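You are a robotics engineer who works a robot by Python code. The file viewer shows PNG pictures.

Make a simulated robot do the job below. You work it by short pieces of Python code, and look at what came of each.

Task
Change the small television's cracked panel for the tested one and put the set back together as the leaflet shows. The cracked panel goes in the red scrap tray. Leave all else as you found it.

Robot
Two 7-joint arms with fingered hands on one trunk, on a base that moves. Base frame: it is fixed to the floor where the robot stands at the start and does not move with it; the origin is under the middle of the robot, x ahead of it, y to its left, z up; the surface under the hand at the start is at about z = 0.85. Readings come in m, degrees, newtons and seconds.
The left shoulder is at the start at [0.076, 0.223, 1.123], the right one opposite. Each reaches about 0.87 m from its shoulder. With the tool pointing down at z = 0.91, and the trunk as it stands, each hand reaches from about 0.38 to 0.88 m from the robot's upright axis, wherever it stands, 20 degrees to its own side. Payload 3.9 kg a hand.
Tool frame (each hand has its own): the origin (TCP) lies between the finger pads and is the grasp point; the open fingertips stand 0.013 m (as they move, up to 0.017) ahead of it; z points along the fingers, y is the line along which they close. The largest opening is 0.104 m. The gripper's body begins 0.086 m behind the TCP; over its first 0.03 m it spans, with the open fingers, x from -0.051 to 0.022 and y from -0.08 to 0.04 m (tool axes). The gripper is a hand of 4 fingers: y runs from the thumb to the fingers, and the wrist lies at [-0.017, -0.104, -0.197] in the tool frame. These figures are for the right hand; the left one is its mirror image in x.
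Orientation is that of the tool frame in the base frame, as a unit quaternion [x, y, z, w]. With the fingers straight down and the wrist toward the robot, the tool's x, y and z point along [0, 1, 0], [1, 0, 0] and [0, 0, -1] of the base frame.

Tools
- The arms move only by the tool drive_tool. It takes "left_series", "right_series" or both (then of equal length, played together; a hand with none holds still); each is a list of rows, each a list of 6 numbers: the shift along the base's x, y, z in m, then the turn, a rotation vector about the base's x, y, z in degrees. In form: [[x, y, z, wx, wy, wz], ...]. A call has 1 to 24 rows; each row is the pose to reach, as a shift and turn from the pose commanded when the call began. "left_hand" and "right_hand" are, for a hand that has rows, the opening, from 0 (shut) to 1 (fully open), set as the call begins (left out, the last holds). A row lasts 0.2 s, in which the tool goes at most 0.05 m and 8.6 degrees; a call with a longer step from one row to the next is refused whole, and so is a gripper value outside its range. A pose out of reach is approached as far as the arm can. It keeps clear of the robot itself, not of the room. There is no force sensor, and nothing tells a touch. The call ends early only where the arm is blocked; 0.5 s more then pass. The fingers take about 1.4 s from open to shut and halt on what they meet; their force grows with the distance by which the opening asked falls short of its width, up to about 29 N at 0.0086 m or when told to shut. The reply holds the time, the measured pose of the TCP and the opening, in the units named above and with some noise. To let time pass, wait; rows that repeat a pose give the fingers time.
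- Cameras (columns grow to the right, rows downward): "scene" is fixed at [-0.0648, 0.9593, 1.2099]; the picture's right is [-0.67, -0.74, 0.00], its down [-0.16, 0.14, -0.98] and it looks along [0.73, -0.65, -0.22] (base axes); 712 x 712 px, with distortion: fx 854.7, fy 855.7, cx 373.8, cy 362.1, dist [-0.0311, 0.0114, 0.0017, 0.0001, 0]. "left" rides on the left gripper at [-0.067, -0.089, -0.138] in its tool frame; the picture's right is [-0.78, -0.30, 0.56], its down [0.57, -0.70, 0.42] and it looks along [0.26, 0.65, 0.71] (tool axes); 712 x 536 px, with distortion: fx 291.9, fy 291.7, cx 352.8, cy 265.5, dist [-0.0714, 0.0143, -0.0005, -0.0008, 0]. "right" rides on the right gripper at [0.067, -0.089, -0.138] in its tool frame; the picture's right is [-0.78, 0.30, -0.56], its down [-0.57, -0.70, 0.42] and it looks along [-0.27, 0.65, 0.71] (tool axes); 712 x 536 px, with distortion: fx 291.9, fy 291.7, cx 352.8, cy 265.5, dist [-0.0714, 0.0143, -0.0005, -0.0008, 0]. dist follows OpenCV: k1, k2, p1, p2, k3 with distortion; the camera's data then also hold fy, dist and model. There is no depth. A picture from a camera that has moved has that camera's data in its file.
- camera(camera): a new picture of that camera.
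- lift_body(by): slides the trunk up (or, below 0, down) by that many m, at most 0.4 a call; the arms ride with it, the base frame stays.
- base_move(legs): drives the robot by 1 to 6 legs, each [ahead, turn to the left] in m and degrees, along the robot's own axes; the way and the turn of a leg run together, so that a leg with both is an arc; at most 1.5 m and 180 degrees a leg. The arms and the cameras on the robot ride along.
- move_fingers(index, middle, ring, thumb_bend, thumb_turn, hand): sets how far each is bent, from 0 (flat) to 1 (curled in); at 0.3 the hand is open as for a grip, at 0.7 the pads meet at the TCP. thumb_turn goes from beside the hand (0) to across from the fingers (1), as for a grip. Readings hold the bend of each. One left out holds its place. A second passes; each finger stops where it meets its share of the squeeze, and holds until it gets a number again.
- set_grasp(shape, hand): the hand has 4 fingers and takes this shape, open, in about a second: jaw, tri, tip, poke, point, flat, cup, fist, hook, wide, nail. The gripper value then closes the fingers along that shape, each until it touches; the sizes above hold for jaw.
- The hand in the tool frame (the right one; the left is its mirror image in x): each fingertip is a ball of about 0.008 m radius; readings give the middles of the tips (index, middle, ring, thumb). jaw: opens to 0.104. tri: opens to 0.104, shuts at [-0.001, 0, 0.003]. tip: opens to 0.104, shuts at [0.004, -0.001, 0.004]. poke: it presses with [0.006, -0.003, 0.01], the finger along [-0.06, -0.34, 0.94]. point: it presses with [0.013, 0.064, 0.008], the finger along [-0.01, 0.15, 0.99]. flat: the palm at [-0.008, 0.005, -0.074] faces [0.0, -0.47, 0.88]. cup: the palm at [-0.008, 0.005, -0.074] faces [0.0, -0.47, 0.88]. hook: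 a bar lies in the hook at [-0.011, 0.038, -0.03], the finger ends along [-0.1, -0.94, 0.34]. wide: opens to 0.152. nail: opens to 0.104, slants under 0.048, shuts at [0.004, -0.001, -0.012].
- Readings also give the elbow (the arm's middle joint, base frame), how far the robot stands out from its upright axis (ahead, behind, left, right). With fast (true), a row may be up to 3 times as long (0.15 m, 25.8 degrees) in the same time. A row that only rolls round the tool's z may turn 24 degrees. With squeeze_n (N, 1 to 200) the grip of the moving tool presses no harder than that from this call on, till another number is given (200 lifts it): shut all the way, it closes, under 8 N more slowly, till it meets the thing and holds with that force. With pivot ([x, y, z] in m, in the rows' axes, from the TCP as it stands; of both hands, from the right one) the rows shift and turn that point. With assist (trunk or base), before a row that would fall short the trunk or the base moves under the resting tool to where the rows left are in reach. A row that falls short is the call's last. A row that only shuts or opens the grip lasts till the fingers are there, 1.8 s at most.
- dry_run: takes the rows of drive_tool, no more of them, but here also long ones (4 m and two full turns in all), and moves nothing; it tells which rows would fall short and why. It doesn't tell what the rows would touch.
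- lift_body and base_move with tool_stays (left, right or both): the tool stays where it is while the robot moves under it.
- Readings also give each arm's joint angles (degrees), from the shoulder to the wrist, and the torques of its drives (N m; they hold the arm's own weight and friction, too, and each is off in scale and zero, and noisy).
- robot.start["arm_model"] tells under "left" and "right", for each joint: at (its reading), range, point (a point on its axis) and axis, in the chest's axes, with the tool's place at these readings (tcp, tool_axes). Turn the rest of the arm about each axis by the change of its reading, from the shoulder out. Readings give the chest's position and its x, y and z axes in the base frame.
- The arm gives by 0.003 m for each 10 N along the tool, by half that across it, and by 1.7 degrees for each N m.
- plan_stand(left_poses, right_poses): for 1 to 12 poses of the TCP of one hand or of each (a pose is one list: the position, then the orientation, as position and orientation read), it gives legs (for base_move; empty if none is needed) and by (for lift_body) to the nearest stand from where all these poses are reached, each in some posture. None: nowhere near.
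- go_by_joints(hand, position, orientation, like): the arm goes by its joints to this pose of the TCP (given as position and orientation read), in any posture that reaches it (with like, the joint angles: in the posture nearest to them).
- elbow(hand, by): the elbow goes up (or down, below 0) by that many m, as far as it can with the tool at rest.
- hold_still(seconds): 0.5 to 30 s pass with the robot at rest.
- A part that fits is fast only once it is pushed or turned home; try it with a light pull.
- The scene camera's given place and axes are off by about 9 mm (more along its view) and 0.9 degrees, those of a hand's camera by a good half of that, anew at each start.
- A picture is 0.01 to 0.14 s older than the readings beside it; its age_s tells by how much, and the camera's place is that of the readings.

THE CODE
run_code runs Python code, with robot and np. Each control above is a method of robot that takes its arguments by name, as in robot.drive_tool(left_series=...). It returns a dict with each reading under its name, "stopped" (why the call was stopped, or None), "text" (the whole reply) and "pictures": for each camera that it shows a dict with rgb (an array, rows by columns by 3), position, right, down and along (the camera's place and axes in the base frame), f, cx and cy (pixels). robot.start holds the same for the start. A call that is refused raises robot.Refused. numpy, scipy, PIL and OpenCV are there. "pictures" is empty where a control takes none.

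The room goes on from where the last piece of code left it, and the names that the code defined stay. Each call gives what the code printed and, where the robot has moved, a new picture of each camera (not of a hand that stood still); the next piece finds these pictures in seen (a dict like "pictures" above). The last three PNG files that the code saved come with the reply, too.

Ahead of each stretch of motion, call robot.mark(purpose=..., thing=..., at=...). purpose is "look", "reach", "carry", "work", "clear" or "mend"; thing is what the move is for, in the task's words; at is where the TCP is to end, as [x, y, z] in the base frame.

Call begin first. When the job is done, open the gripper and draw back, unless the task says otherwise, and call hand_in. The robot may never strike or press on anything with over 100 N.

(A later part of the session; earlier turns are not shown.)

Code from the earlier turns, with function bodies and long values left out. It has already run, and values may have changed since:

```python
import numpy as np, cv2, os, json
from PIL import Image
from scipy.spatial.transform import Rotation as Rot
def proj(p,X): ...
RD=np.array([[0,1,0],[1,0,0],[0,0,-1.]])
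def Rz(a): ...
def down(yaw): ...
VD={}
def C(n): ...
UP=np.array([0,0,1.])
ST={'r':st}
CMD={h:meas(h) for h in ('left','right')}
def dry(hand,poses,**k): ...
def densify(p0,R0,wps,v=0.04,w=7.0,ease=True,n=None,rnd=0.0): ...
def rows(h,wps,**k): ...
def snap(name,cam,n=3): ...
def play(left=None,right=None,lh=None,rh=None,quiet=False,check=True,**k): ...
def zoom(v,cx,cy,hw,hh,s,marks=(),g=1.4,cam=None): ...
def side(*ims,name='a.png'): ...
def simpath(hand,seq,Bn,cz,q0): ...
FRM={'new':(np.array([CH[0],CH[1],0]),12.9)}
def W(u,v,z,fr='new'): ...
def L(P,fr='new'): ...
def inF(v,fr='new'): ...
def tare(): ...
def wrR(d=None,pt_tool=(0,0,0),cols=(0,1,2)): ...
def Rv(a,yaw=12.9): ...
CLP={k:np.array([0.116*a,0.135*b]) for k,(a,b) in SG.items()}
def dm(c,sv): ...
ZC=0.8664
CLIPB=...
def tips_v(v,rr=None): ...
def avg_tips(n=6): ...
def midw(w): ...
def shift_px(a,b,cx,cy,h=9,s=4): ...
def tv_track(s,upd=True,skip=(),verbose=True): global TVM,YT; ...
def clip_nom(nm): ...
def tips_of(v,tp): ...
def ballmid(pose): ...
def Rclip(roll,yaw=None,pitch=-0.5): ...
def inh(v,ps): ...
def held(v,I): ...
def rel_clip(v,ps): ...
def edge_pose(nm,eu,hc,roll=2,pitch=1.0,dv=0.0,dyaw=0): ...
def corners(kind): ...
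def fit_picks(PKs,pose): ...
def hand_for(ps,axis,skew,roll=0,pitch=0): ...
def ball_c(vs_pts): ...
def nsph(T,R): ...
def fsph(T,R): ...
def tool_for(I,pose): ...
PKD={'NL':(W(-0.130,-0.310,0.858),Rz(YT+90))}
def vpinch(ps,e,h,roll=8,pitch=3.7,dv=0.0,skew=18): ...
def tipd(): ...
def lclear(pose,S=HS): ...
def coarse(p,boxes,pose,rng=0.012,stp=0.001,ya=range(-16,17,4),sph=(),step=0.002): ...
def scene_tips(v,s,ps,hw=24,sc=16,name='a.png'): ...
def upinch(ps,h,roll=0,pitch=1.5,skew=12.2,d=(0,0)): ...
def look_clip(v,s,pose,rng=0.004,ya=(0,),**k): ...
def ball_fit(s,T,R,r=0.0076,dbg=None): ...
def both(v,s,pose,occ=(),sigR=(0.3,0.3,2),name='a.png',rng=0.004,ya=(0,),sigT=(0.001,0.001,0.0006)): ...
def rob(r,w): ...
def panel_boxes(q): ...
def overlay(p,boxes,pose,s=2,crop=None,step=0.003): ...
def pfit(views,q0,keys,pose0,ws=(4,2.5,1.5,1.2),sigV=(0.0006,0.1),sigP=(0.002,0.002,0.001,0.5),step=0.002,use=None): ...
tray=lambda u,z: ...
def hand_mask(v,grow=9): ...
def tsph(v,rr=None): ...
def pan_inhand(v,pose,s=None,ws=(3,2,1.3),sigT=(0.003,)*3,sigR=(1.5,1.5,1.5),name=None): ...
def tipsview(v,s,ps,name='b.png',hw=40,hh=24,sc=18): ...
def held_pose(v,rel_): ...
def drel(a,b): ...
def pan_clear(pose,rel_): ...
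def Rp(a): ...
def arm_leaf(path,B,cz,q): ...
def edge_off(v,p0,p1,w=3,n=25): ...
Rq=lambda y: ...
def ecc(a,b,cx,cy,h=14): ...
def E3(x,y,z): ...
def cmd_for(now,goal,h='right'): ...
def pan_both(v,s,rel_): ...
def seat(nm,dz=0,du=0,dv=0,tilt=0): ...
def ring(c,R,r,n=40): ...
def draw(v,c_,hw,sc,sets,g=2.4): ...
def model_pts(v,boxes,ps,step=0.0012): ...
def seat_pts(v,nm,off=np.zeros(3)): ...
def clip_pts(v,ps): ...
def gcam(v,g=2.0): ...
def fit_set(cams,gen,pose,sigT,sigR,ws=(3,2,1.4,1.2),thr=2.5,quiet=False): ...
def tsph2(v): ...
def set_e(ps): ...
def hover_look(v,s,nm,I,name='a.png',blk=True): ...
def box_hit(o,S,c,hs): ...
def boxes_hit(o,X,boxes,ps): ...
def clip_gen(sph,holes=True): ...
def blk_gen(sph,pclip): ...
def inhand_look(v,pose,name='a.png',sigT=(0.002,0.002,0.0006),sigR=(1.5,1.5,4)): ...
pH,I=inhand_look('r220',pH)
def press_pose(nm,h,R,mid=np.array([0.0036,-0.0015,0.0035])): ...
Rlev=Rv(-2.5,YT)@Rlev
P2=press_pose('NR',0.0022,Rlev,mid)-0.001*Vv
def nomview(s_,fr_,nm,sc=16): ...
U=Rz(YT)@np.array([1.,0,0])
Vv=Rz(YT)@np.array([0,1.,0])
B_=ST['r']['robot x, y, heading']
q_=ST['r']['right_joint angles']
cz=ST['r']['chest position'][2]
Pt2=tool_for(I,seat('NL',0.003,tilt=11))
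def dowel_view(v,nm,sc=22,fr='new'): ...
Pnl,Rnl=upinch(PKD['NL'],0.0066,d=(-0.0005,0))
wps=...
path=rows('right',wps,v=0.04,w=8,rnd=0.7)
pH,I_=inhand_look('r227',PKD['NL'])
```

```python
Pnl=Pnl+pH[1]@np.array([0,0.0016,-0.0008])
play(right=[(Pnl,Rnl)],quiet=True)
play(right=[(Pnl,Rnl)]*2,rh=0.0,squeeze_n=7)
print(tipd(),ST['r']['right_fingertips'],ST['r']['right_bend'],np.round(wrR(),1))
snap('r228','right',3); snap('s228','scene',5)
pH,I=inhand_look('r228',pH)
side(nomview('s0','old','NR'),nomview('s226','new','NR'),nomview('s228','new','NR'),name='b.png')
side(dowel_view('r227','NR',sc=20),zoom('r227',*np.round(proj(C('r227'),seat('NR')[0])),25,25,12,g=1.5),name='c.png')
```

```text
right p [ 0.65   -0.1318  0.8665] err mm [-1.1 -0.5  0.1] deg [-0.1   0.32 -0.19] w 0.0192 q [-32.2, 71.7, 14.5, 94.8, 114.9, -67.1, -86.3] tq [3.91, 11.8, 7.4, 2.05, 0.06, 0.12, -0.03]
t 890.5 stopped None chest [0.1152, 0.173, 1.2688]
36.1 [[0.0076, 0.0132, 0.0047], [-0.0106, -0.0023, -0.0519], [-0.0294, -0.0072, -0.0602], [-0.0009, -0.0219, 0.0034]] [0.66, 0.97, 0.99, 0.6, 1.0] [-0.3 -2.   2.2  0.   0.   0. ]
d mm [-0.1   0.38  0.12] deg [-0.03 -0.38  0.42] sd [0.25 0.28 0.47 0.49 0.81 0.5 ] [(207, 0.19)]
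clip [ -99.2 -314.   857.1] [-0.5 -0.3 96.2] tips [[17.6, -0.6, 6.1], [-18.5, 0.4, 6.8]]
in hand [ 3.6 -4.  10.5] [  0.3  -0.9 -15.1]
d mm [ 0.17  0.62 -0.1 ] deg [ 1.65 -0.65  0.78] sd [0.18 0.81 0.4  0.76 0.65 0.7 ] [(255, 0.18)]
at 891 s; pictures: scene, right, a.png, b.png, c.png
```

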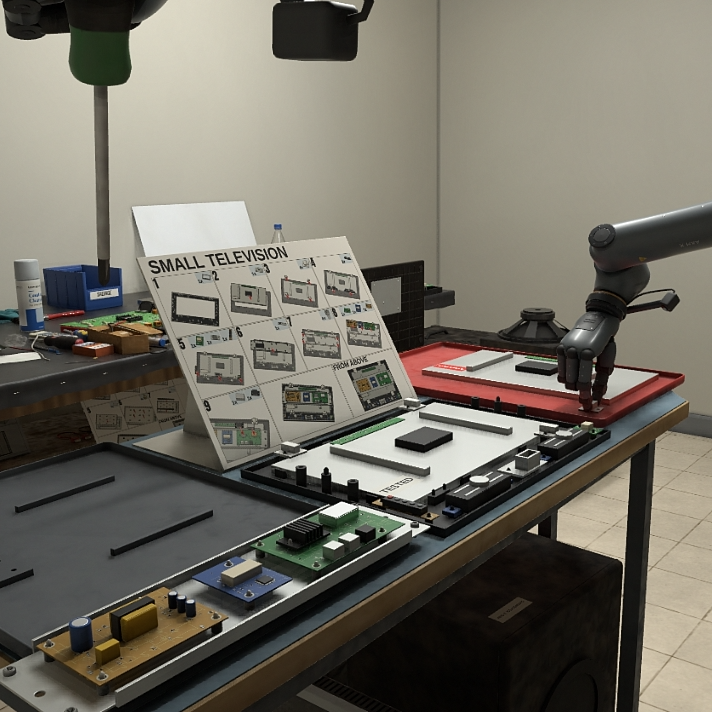

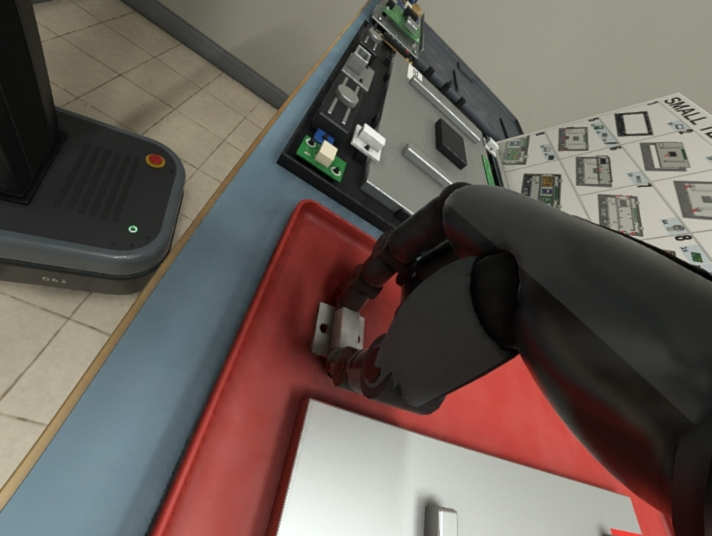

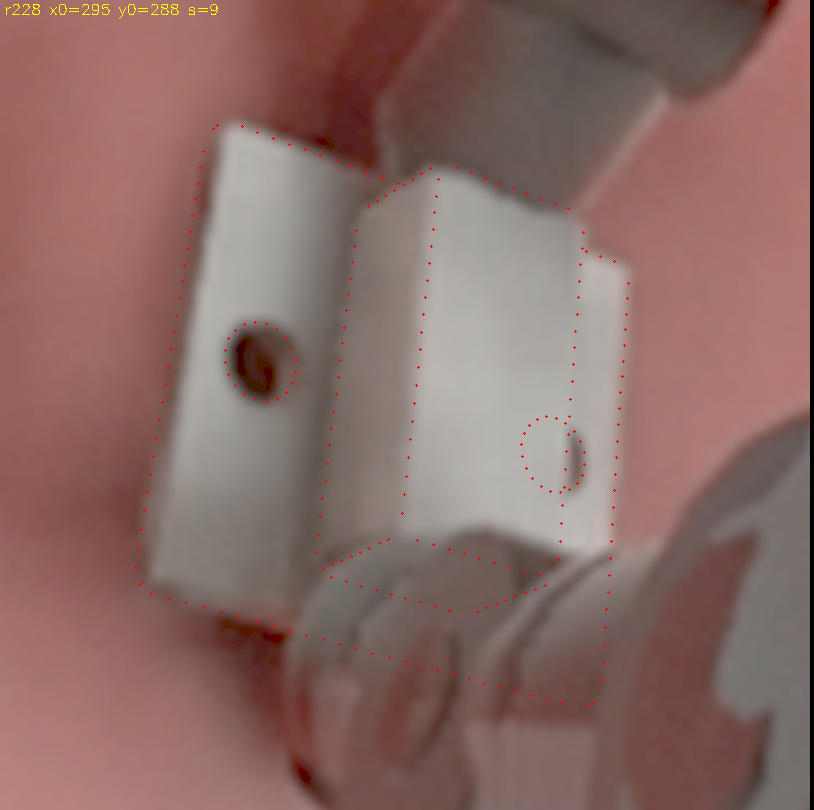

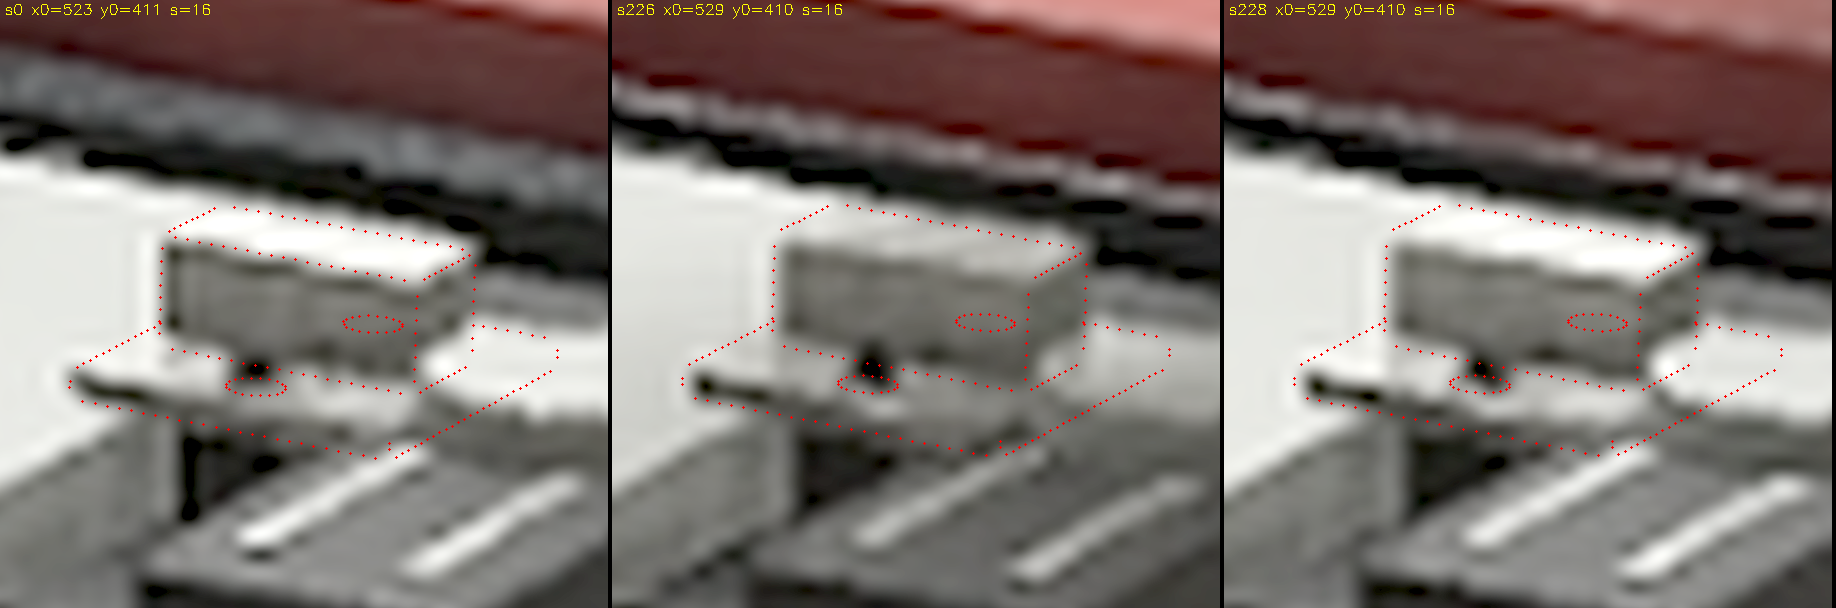

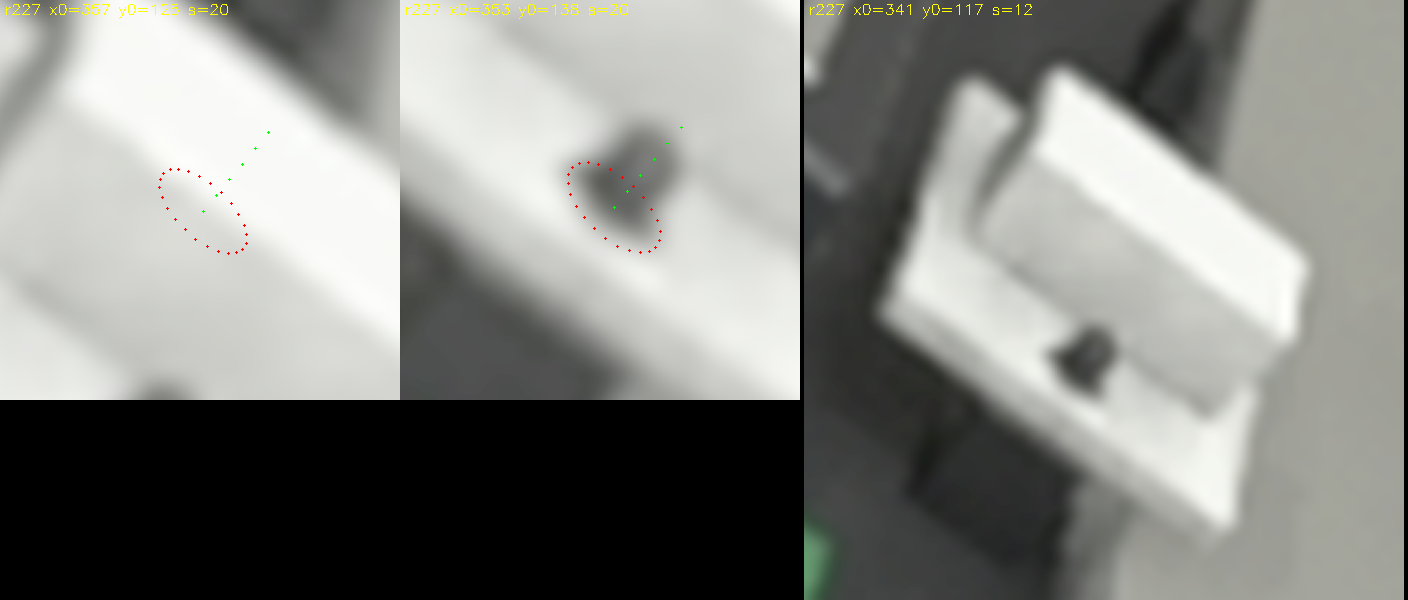

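```python
Ph=tool_for(I,seat('NL',0.0135,du=-0.0012,tilt=10)); Pe=tool_for(I,seat('NL',0.0035,tilt=10))
robot.mark(purpose='carry',thing='near-left clip',at=[round(float(x),4) for x in Pe[0]])
wps=[(Pnl+[0,0,0.02],Rnl,0.007),(W(-0.09,-0.285,0.914),Rz(-8)@Rnl,0.022),(W(-0.075,-0.10,0.918),Rv(3,YT)@down(YT+25)),(W(-0.10,0.10,0.915),Ph[1]),(Ph[0]+[0,0,0.012],Ph[1],0.02),(Ph[0],Ph[1],0.006)]
path=rows('right',wps,v=0.045,w=8,rnd=0.7); print(len(path),simpath('right',[CMD['right']]+[w[:2] for w in wps]+[Pe],B_,cz,ST['r']['right_joint angles']))
play(right=path)
print(tipd(),ST['r']['right_fingertips']); snap('r229','right',4); snap('s229','scene',4); tare()
pC,pS,I2=hover_look('r229','s229','NL',I)
```

```text
21 (6, [[-31, 68, 16, 95, 111, -69, -85], [-33, 68, 20, 97, 111, -71, -83], [-38, 66, 26, 106, 107, -67, -70], [-26, 53, -3, 135, 34, -61, 25], [10, 23, -42, 120, -4, -108, 77], [12, 20, -46, 116, -7, -108, 80], [11, 19, -46, 115, -8, -106, 80], [10, 19, -46, 113, -8, -104, 80]])
right p [0.5618 0.3    0.8892] err mm [ 1.1  0.2 -0.9] deg [-0.12 -0.29  0.2 ] w 0.0188 q [17.8, 28.1, -52.7, 117.2, 2.5, -106.6, 89.7] tq [10.4, -0.26, 5.11, 5.49, -1.52, 0.09, -0.03]
t 895.2 stopped None chest [0.116, 0.1739, 1.2708]
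34.6 [[0.0076, 0.0132, 0.0047], [-0.012, -0.0016, -0.0572], [-0.0298, -0.0058, -0.0648], [0.0002, -0.0206, 0.0032]]
d mm [ 0.2   0.11 -0.36] deg [ 0.6   2.79 -2.2 ] sd [0.29 0.3  0.53 0.66 1.09 0.66] [(188, 0.18)]
clip [-113.3  135.7  879.6] [ 0.1 12.6 -2.2] tips [[17.1, 0.0, 7.3], [-17.6, 0.4, 6.5]]
d mm [ 1.79  1.28 -0.01] deg [ 0.  0. -0.] sd [0.13 0.22 0.3  0.05 0.05 0.05] [(101, 0.33)]
panel says camera offset [ 2.2  0.1 -0.3] block says [ 1.8  1.3 -0. ]
clip vs seat: hand [ 0.6 -0.7 12.9] scene [ 0.5 -0.6 12.6]
at 895 s; pictures: scene, right, a.png
```

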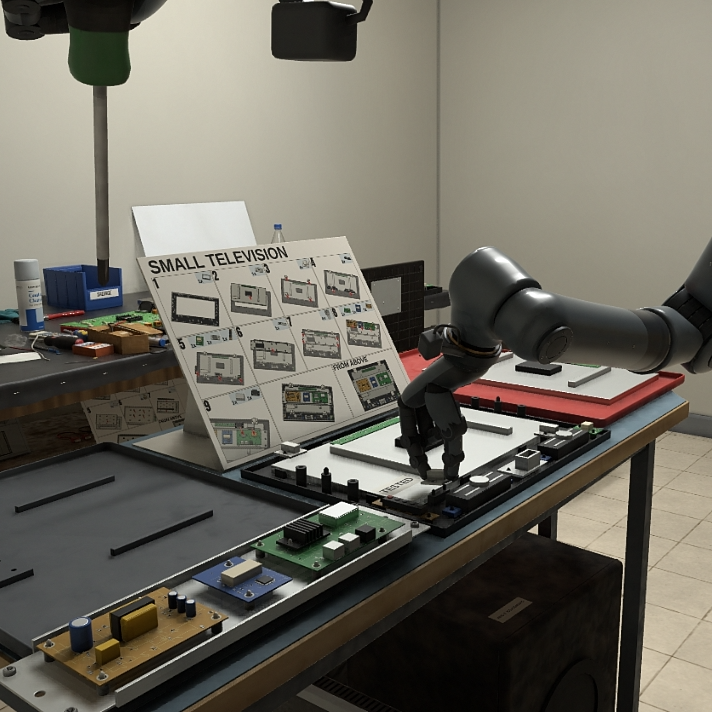

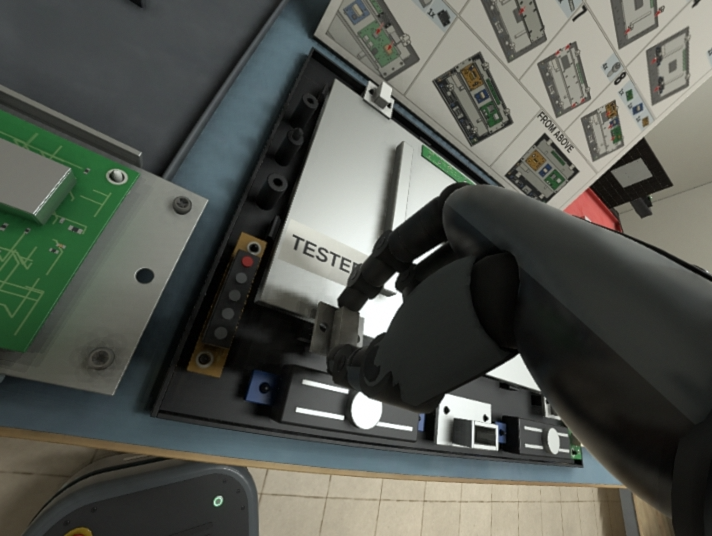

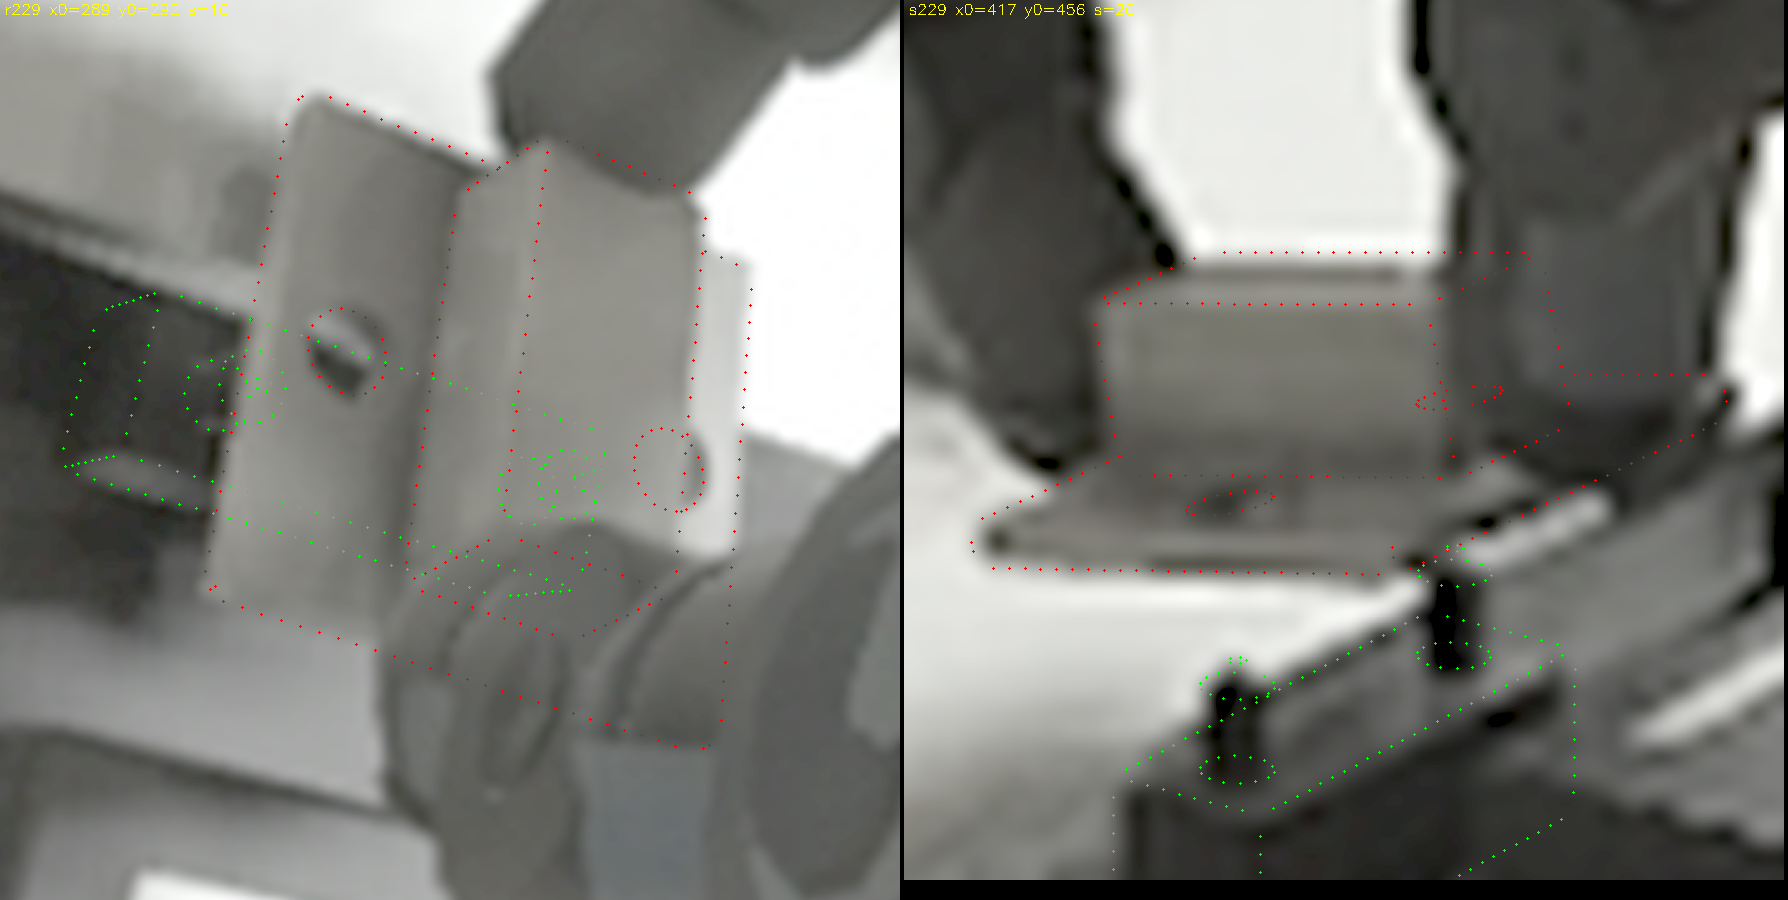

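```python
now=(clip_nom('NL')[0]+0.0005*U-0.0001*Vv+[0,0,0.0127],Rz(YT)@E3(0,11.5,-1.5))
Pc,Rc=cmd_for(now,seat('NL',0.0018,du=0.0002,tilt=11)); tare()
play(right=rows('right',[(Pc+[0,0,0.008],Rc,0.002),(Pc,Rc,0.0018)],ease=False))
print(tipd(),np.round(wrR(),1)); snap('r230','right',4); snap('s230','scene',4)
pC,pS,I3=hover_look('r230','s230','NL',I,blk=True); print(np.round((I3[0]-I2[0])*1e3,2))
side(zoom('r223',340,330,40,40,10,g=2.2),zoom('r230',340,330,40,40,10,g=2.2),name='b.png')
```

```text
right p [0.5612 0.3003 0.8814] err mm [0.8 0.3 2.2] deg [ 0.13 -0.18 -0.02] w 0.0188 q [17.1, 29.0, -53.4, 116.7, 1.7, -104.0, 89.3] tq [9.57, 0.59, 4.27, 4.79, -1.31, -0.03, 0.02]
t 896.6 stopped None chest [0.1158, 0.1741, 1.2708]
34.6 [-0.4  0.2  2.4  0.   0.   0. ]
d mm [ 0.27  0.6  -0.47] deg [ 2.54  0.92 -2.11] sd [0.28 0.3  0.53 0.73 1.14 0.59] [(182, 0.24)]
clip [-115.2  135.1  871.2] [ 2.3 10.4 -0.6] tips [[17.2, -0.2, 6.9], [-17.4, 0.2, 7.2]]
d mm [ 0.75 -0.69  0.01] deg [-0.  0. -0.] sd [0.27 0.39 0.3  0.05 0.05 0.05] [(53, 0.39)]
panel says camera offset [ 0.7 -1.   1.2] block says [ 0.8 -0.7  0. ]
clip vs seat: hand [-0.3  0.7  4.5] scene [-0.4  0.9  3.8]
[ 0.49 -0.06  0.11]
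at 897 s; pictures: scene, right, a.png, b.png
```

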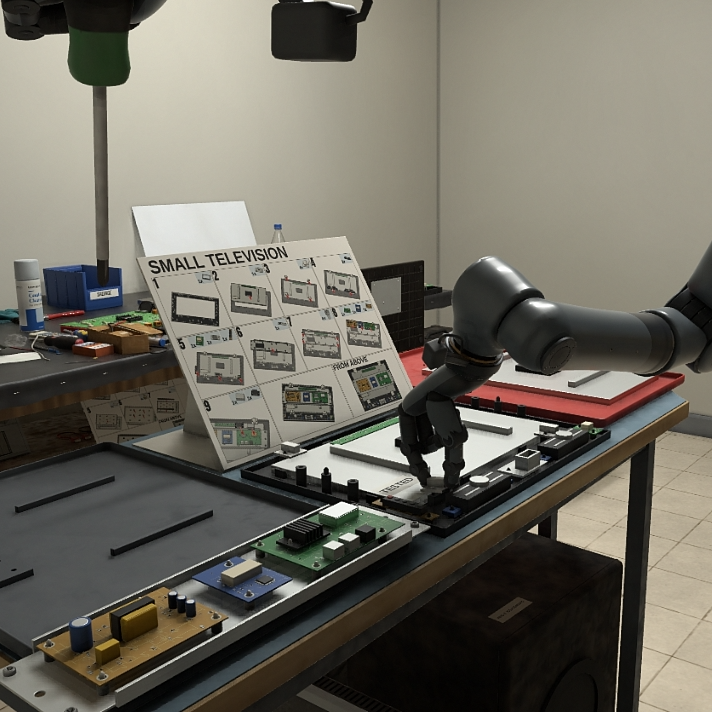

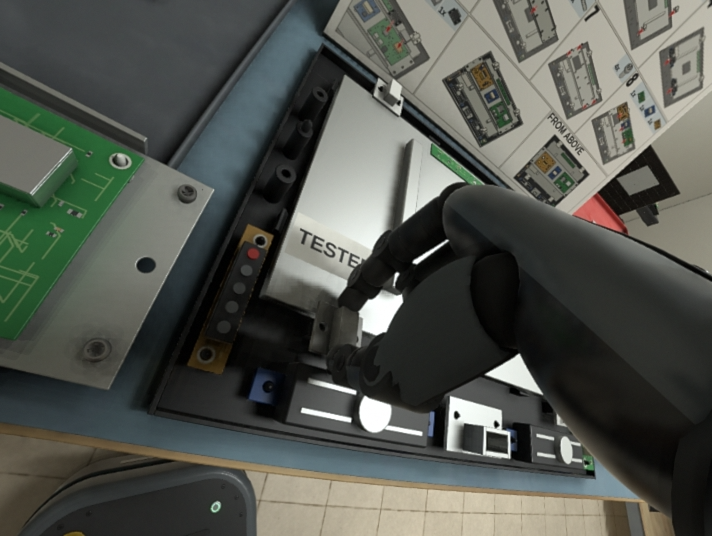

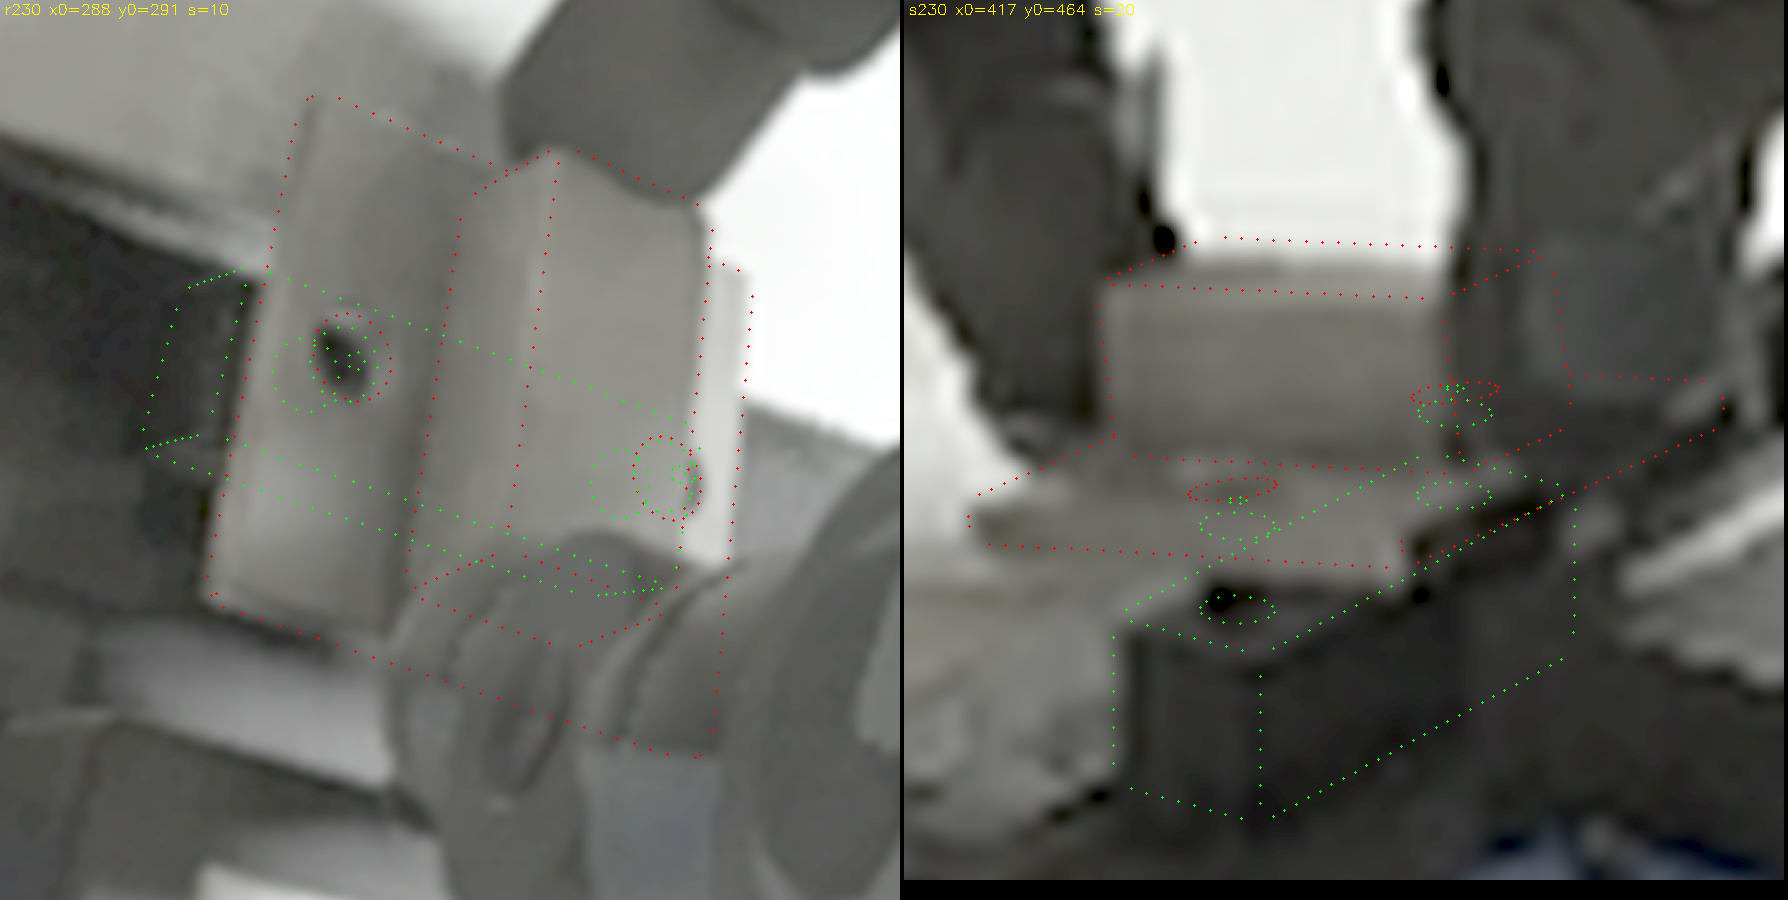

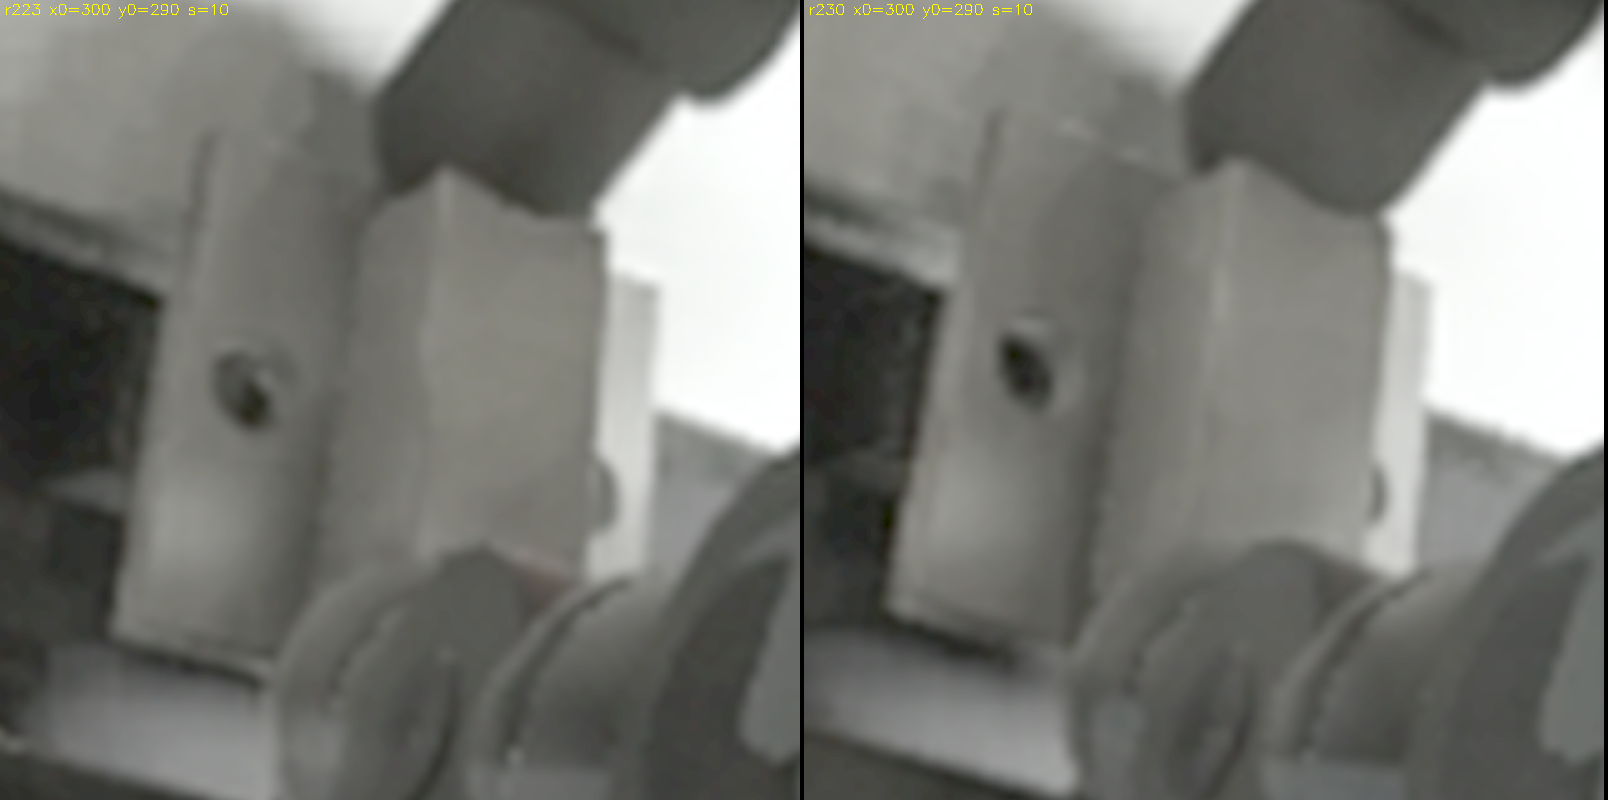

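```python
Rlev=Rv(-9,YT)@Rc; mid=np.array([0.0025,-0.001,0.0030])
Pup=press_pose('NL',0.0155,Rlev,mid)-0.0012*U; print(np.round(Rot.from_matrix((Rz(-YT)@Rlev)@RD.T).as_euler('xyz',degrees=True),1))
robot.mark(purpose='work',thing='near-left clip',at=[round(float(x),4) for x in press_pose('NL',0.0085,Rlev,mid)])
path=[(Pc+[0,0,0.0012],Rc),(Pc+[0,0,0.0018],Rc)]+densify(Pc+[0,0,0.0018],Rc,[(Pc+[0,0,0.008],Rc,0.003),(Pup,Rlev,0.004,3)],ease=False)
play(right=path,rh=0.29)
snap('r231','right',4); snap('s231','scene',5); tv_track('s231',upd=False)
q=fit_set([inF('s231')],clip_gen([(L(c),r+0.001) for c,r in tsph2('r231')]),(np.r_[CLP['NL'],ZC+0.0003],np.eye(3)),(0.0004,0.0004,0.002),(3,3,2),thr=4)
side(zoom('r231',330,340,45,45,7,g=2.0),nomview('s231','new','NL'),nomview('s0','old','NL'),name='a.png')
```

```text
[ -0.1  -0.5 -13.6]
right p [0.5578 0.3006 0.8948] err mm [ 1.5 -0.3 -0.4] deg [ 0.17 -0.38 -0.15] w 0.0305 q [17.3, 30.7, -59.2, 119.5, -7.7, -104.4, 94.0] tq [9.21, 0.62, 5.56, 5.47, -1.53, 0.12, -0.02]
t 898.6 stopped None chest [0.1158, 0.174, 1.2706]
set moved mm [-12.12  -6.73] deg -3.194 n 8 med 0.30 max 0.70
d mm [0.3  0.19 0.88] deg [-0.46  0.51 -2.18] sd [0.27 0.34 0.19 0.72 0.68 1.19] [(235, 0.16)]
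at 899 s; pictures: scene, right, a.png
```

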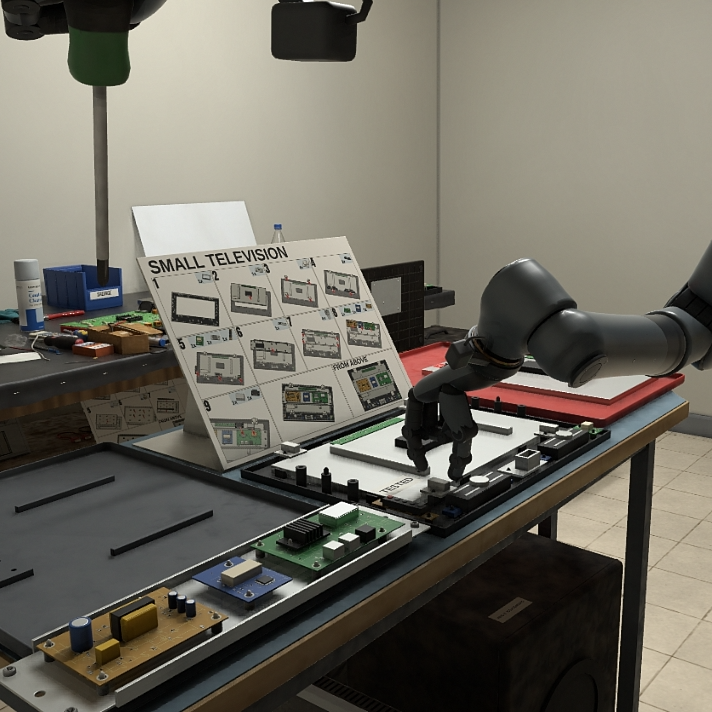

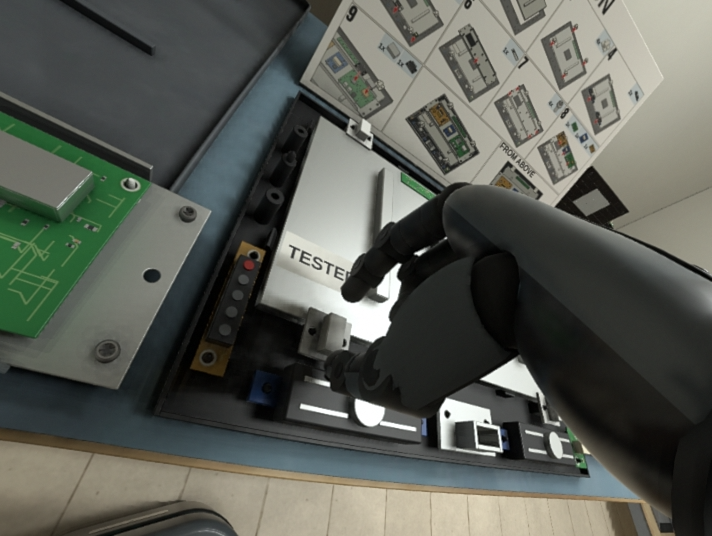

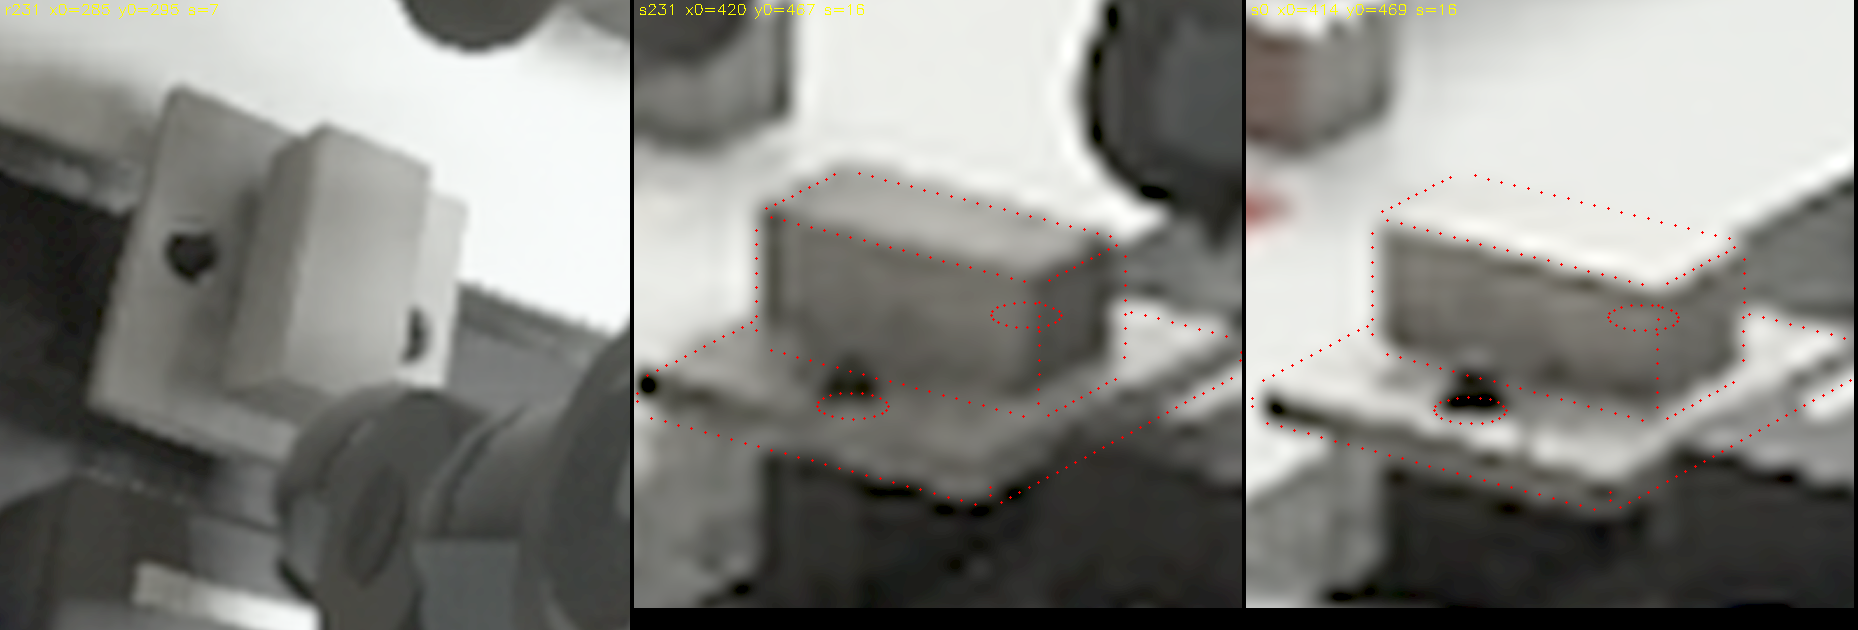

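```python
P2=press_pose('NL',0.0018,Rlev,mid)-0.002*U+0.0005*Vv; tare()
path=[(Pup,Rlev)]*3+densify(Pup,Rlev,[(P2,Rlev,0.0018)],ease=False)
play(right=path,rh=0.0,squeeze_n=15); print(np.round(wrR(),1),ST['r']['right_fingertips'])
snap('r232','right',3); snap('s232','scene',5)
q=fit_set([inF('s232')],clip_gen([(L(c),r+0.002) for c,r in tsph2('r232')]),(np.r_[CLP['NL'],ZC+0.0003],np.eye(3)),(0.0004,0.0004,0.002),(3,3,2),thr=4)
side(zoom('r232',330,340,45,45,7,g=2.0),nomview('s232','new','NL'),nomview('s0','old','NL'),name='a.png')
```

```text
right p [0.5553 0.3033 0.8887] err mm [-0.1  2.   7.2] deg [ 0.26 -0.3  -0.06] w 0.0001 q [17.0, 30.3, -59.5, 118.2, -8.2, -103.2, 94.4] tq [5.66, 2.92, 3.28, 1.5, -0.11, -0.08, -0.13]
t 902.3 stopped None chest [0.1151, 0.1731, 1.2694]
[-2.2  0.5 11.7  0.   0.   0. ] [[0.0067, 0.0, 0.0031], [-0.0108, -0.0022, -0.0564], [-0.0299, -0.005, -0.0642], [-0.0038, -0.0027, 0.0018]]
d mm [0.29 0.18 0.3 ] deg [-1.8   0.59 -2.12] sd [0.28 0.35 0.25 1.11 0.82 1.2 ] [(196, 0.27)]
at 902 s; pictures: scene, right, a.png
```

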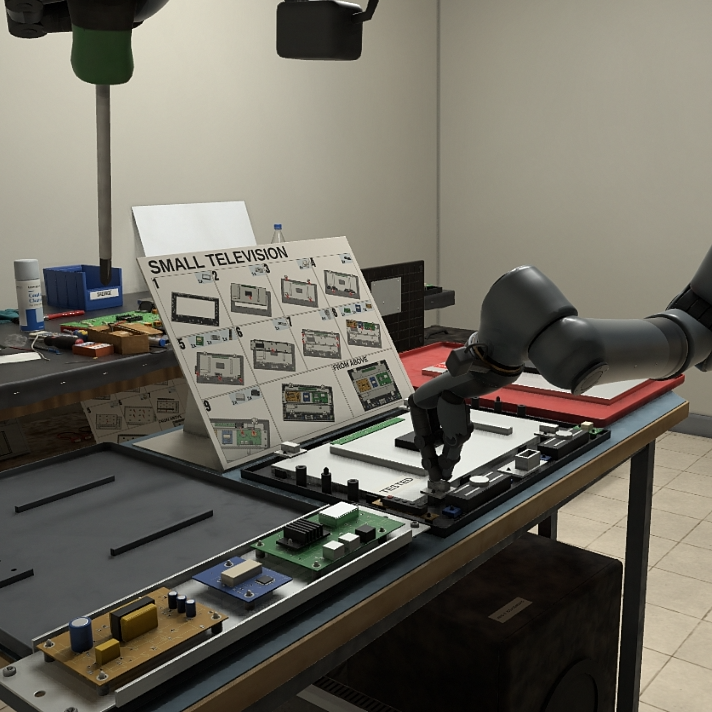

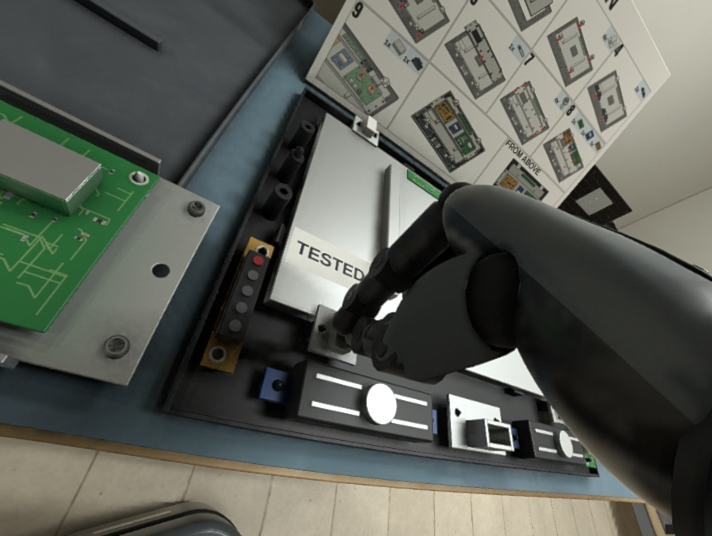

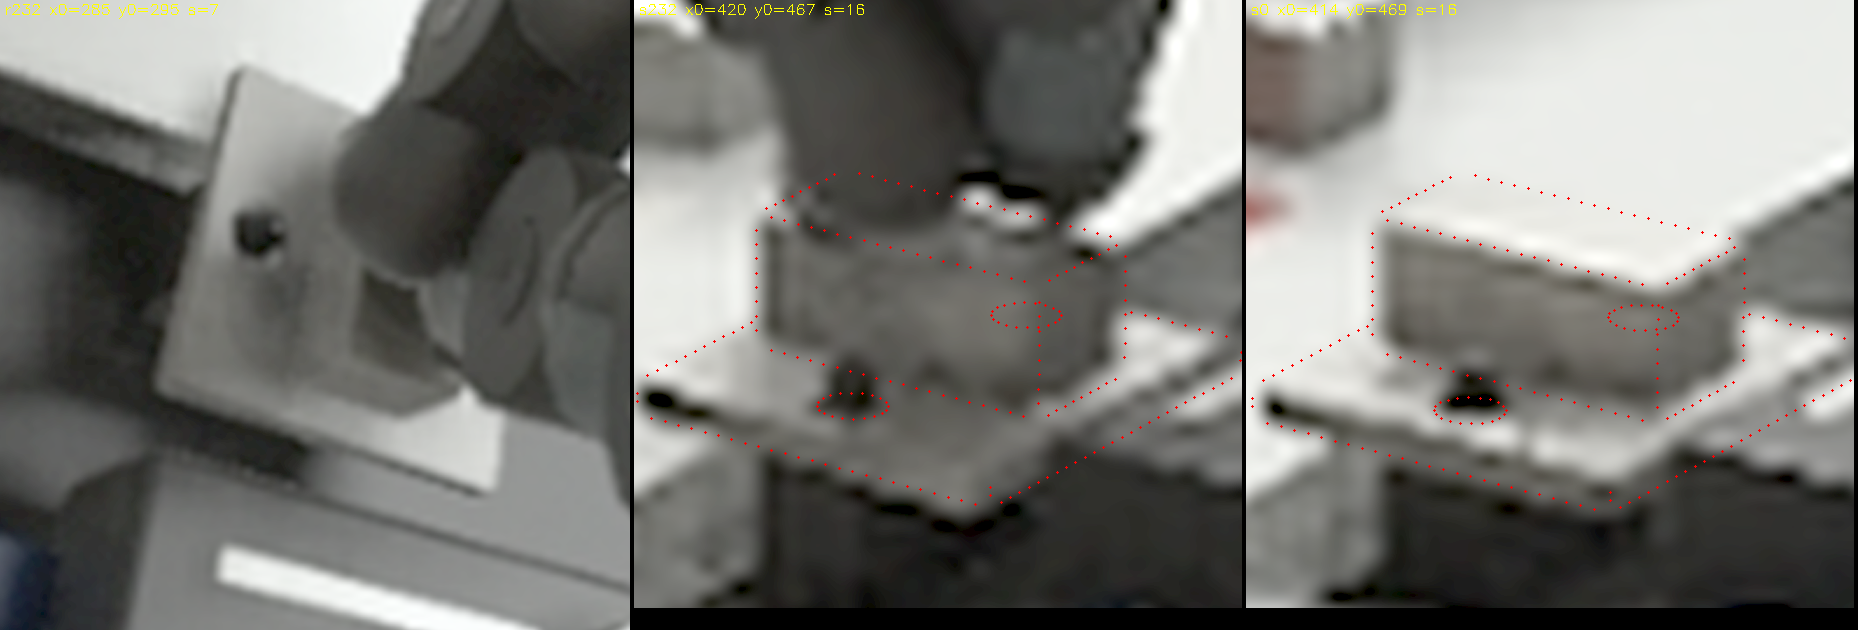

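```python
P3=P2+[0,0,0.04]+0.004*U
robot.mark(purpose='clear',thing='near-left clip',at=[round(float(x),4) for x in P3])
play(right=rows('right',[(P2+[0,0,0.010],Rlev,0.005),(P3,Rv(2,YT)@down(YT-2),0.014)],ease=False))
snap('r233','right',4); snap('s233','scene',6); tv_track('s233'); U=Rz(YT)@np.array([1.,0,0]); Vv=Rz(YT)@np.array([0,1.,0])
for nm in('NL','NR','FL','FR'):
    print(nm); q=fit_set([inF('s233')],clip_gen([]),(np.r_[CLP[nm],ZC+0.0003],np.eye(3)),(0.0004,0.0004,0.002),(3,3,2),thr=4)
side(nomview('s0','old','NL'),nomview('s233','new','NL'),zoom('r233',*np.round(proj(C('r233'),seat('NL')[0])),38,38,8,g=2.0),name='a.png')
side(dowel_view('r233','NL'),name='b.png')
```

```text
right p [0.561  0.3013 0.9236] err mm [ 1.7 -0.7  2.1] deg [ 0.05 -0.21 -0.36] w 0.0001 q [18.8, 35.6, -55.8, 125.6, -0.1, -100.5, 84.0] tq [10.31, 1.71, 6.28, 5.35, -1.37, 0.18, -0.05]
t 903.8 stopped None chest [0.1165, 0.1738, 1.2692]
set moved mm [-12.22  -6.63] deg -3.244 n 10 med 0.28 max 0.72
NL
d mm [ 0.29  0.18 -0.09] deg [-0.7   0.38 -1.03] sd [0.28 0.35 0.2  0.81 0.71 1.32] [(224, 0.19)]
NR
d mm [-0.   -0.02  0.88] deg [3.34 1.15 0.39] sd [0.26 0.37 0.21 1.06 1.07 1.69] [(206, 0.4)]
FL
d mm [ 0.04  0.05 -0.47] deg [-0.95  0.25 -0.72] sd [0.31 0.32 0.18 0.73 0.72 1.27] [(244, 0.16)]
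FR
d mm [-0.18 -0.09 -2.76] deg [ 1.65 -0.01 -0.37] sd [0.33 0.37 0.37 1.6  1.51 1.93] [(116, 0.44)]
d mm [-0.57  0.1  -0.35] deg [-0.55  0.3  -1.71] sd [0.2  0.17 0.44 0.59 0.75 0.48] [(298, 0.28)]
at 904 s; pictures: scene, right, a.png, b.png
```

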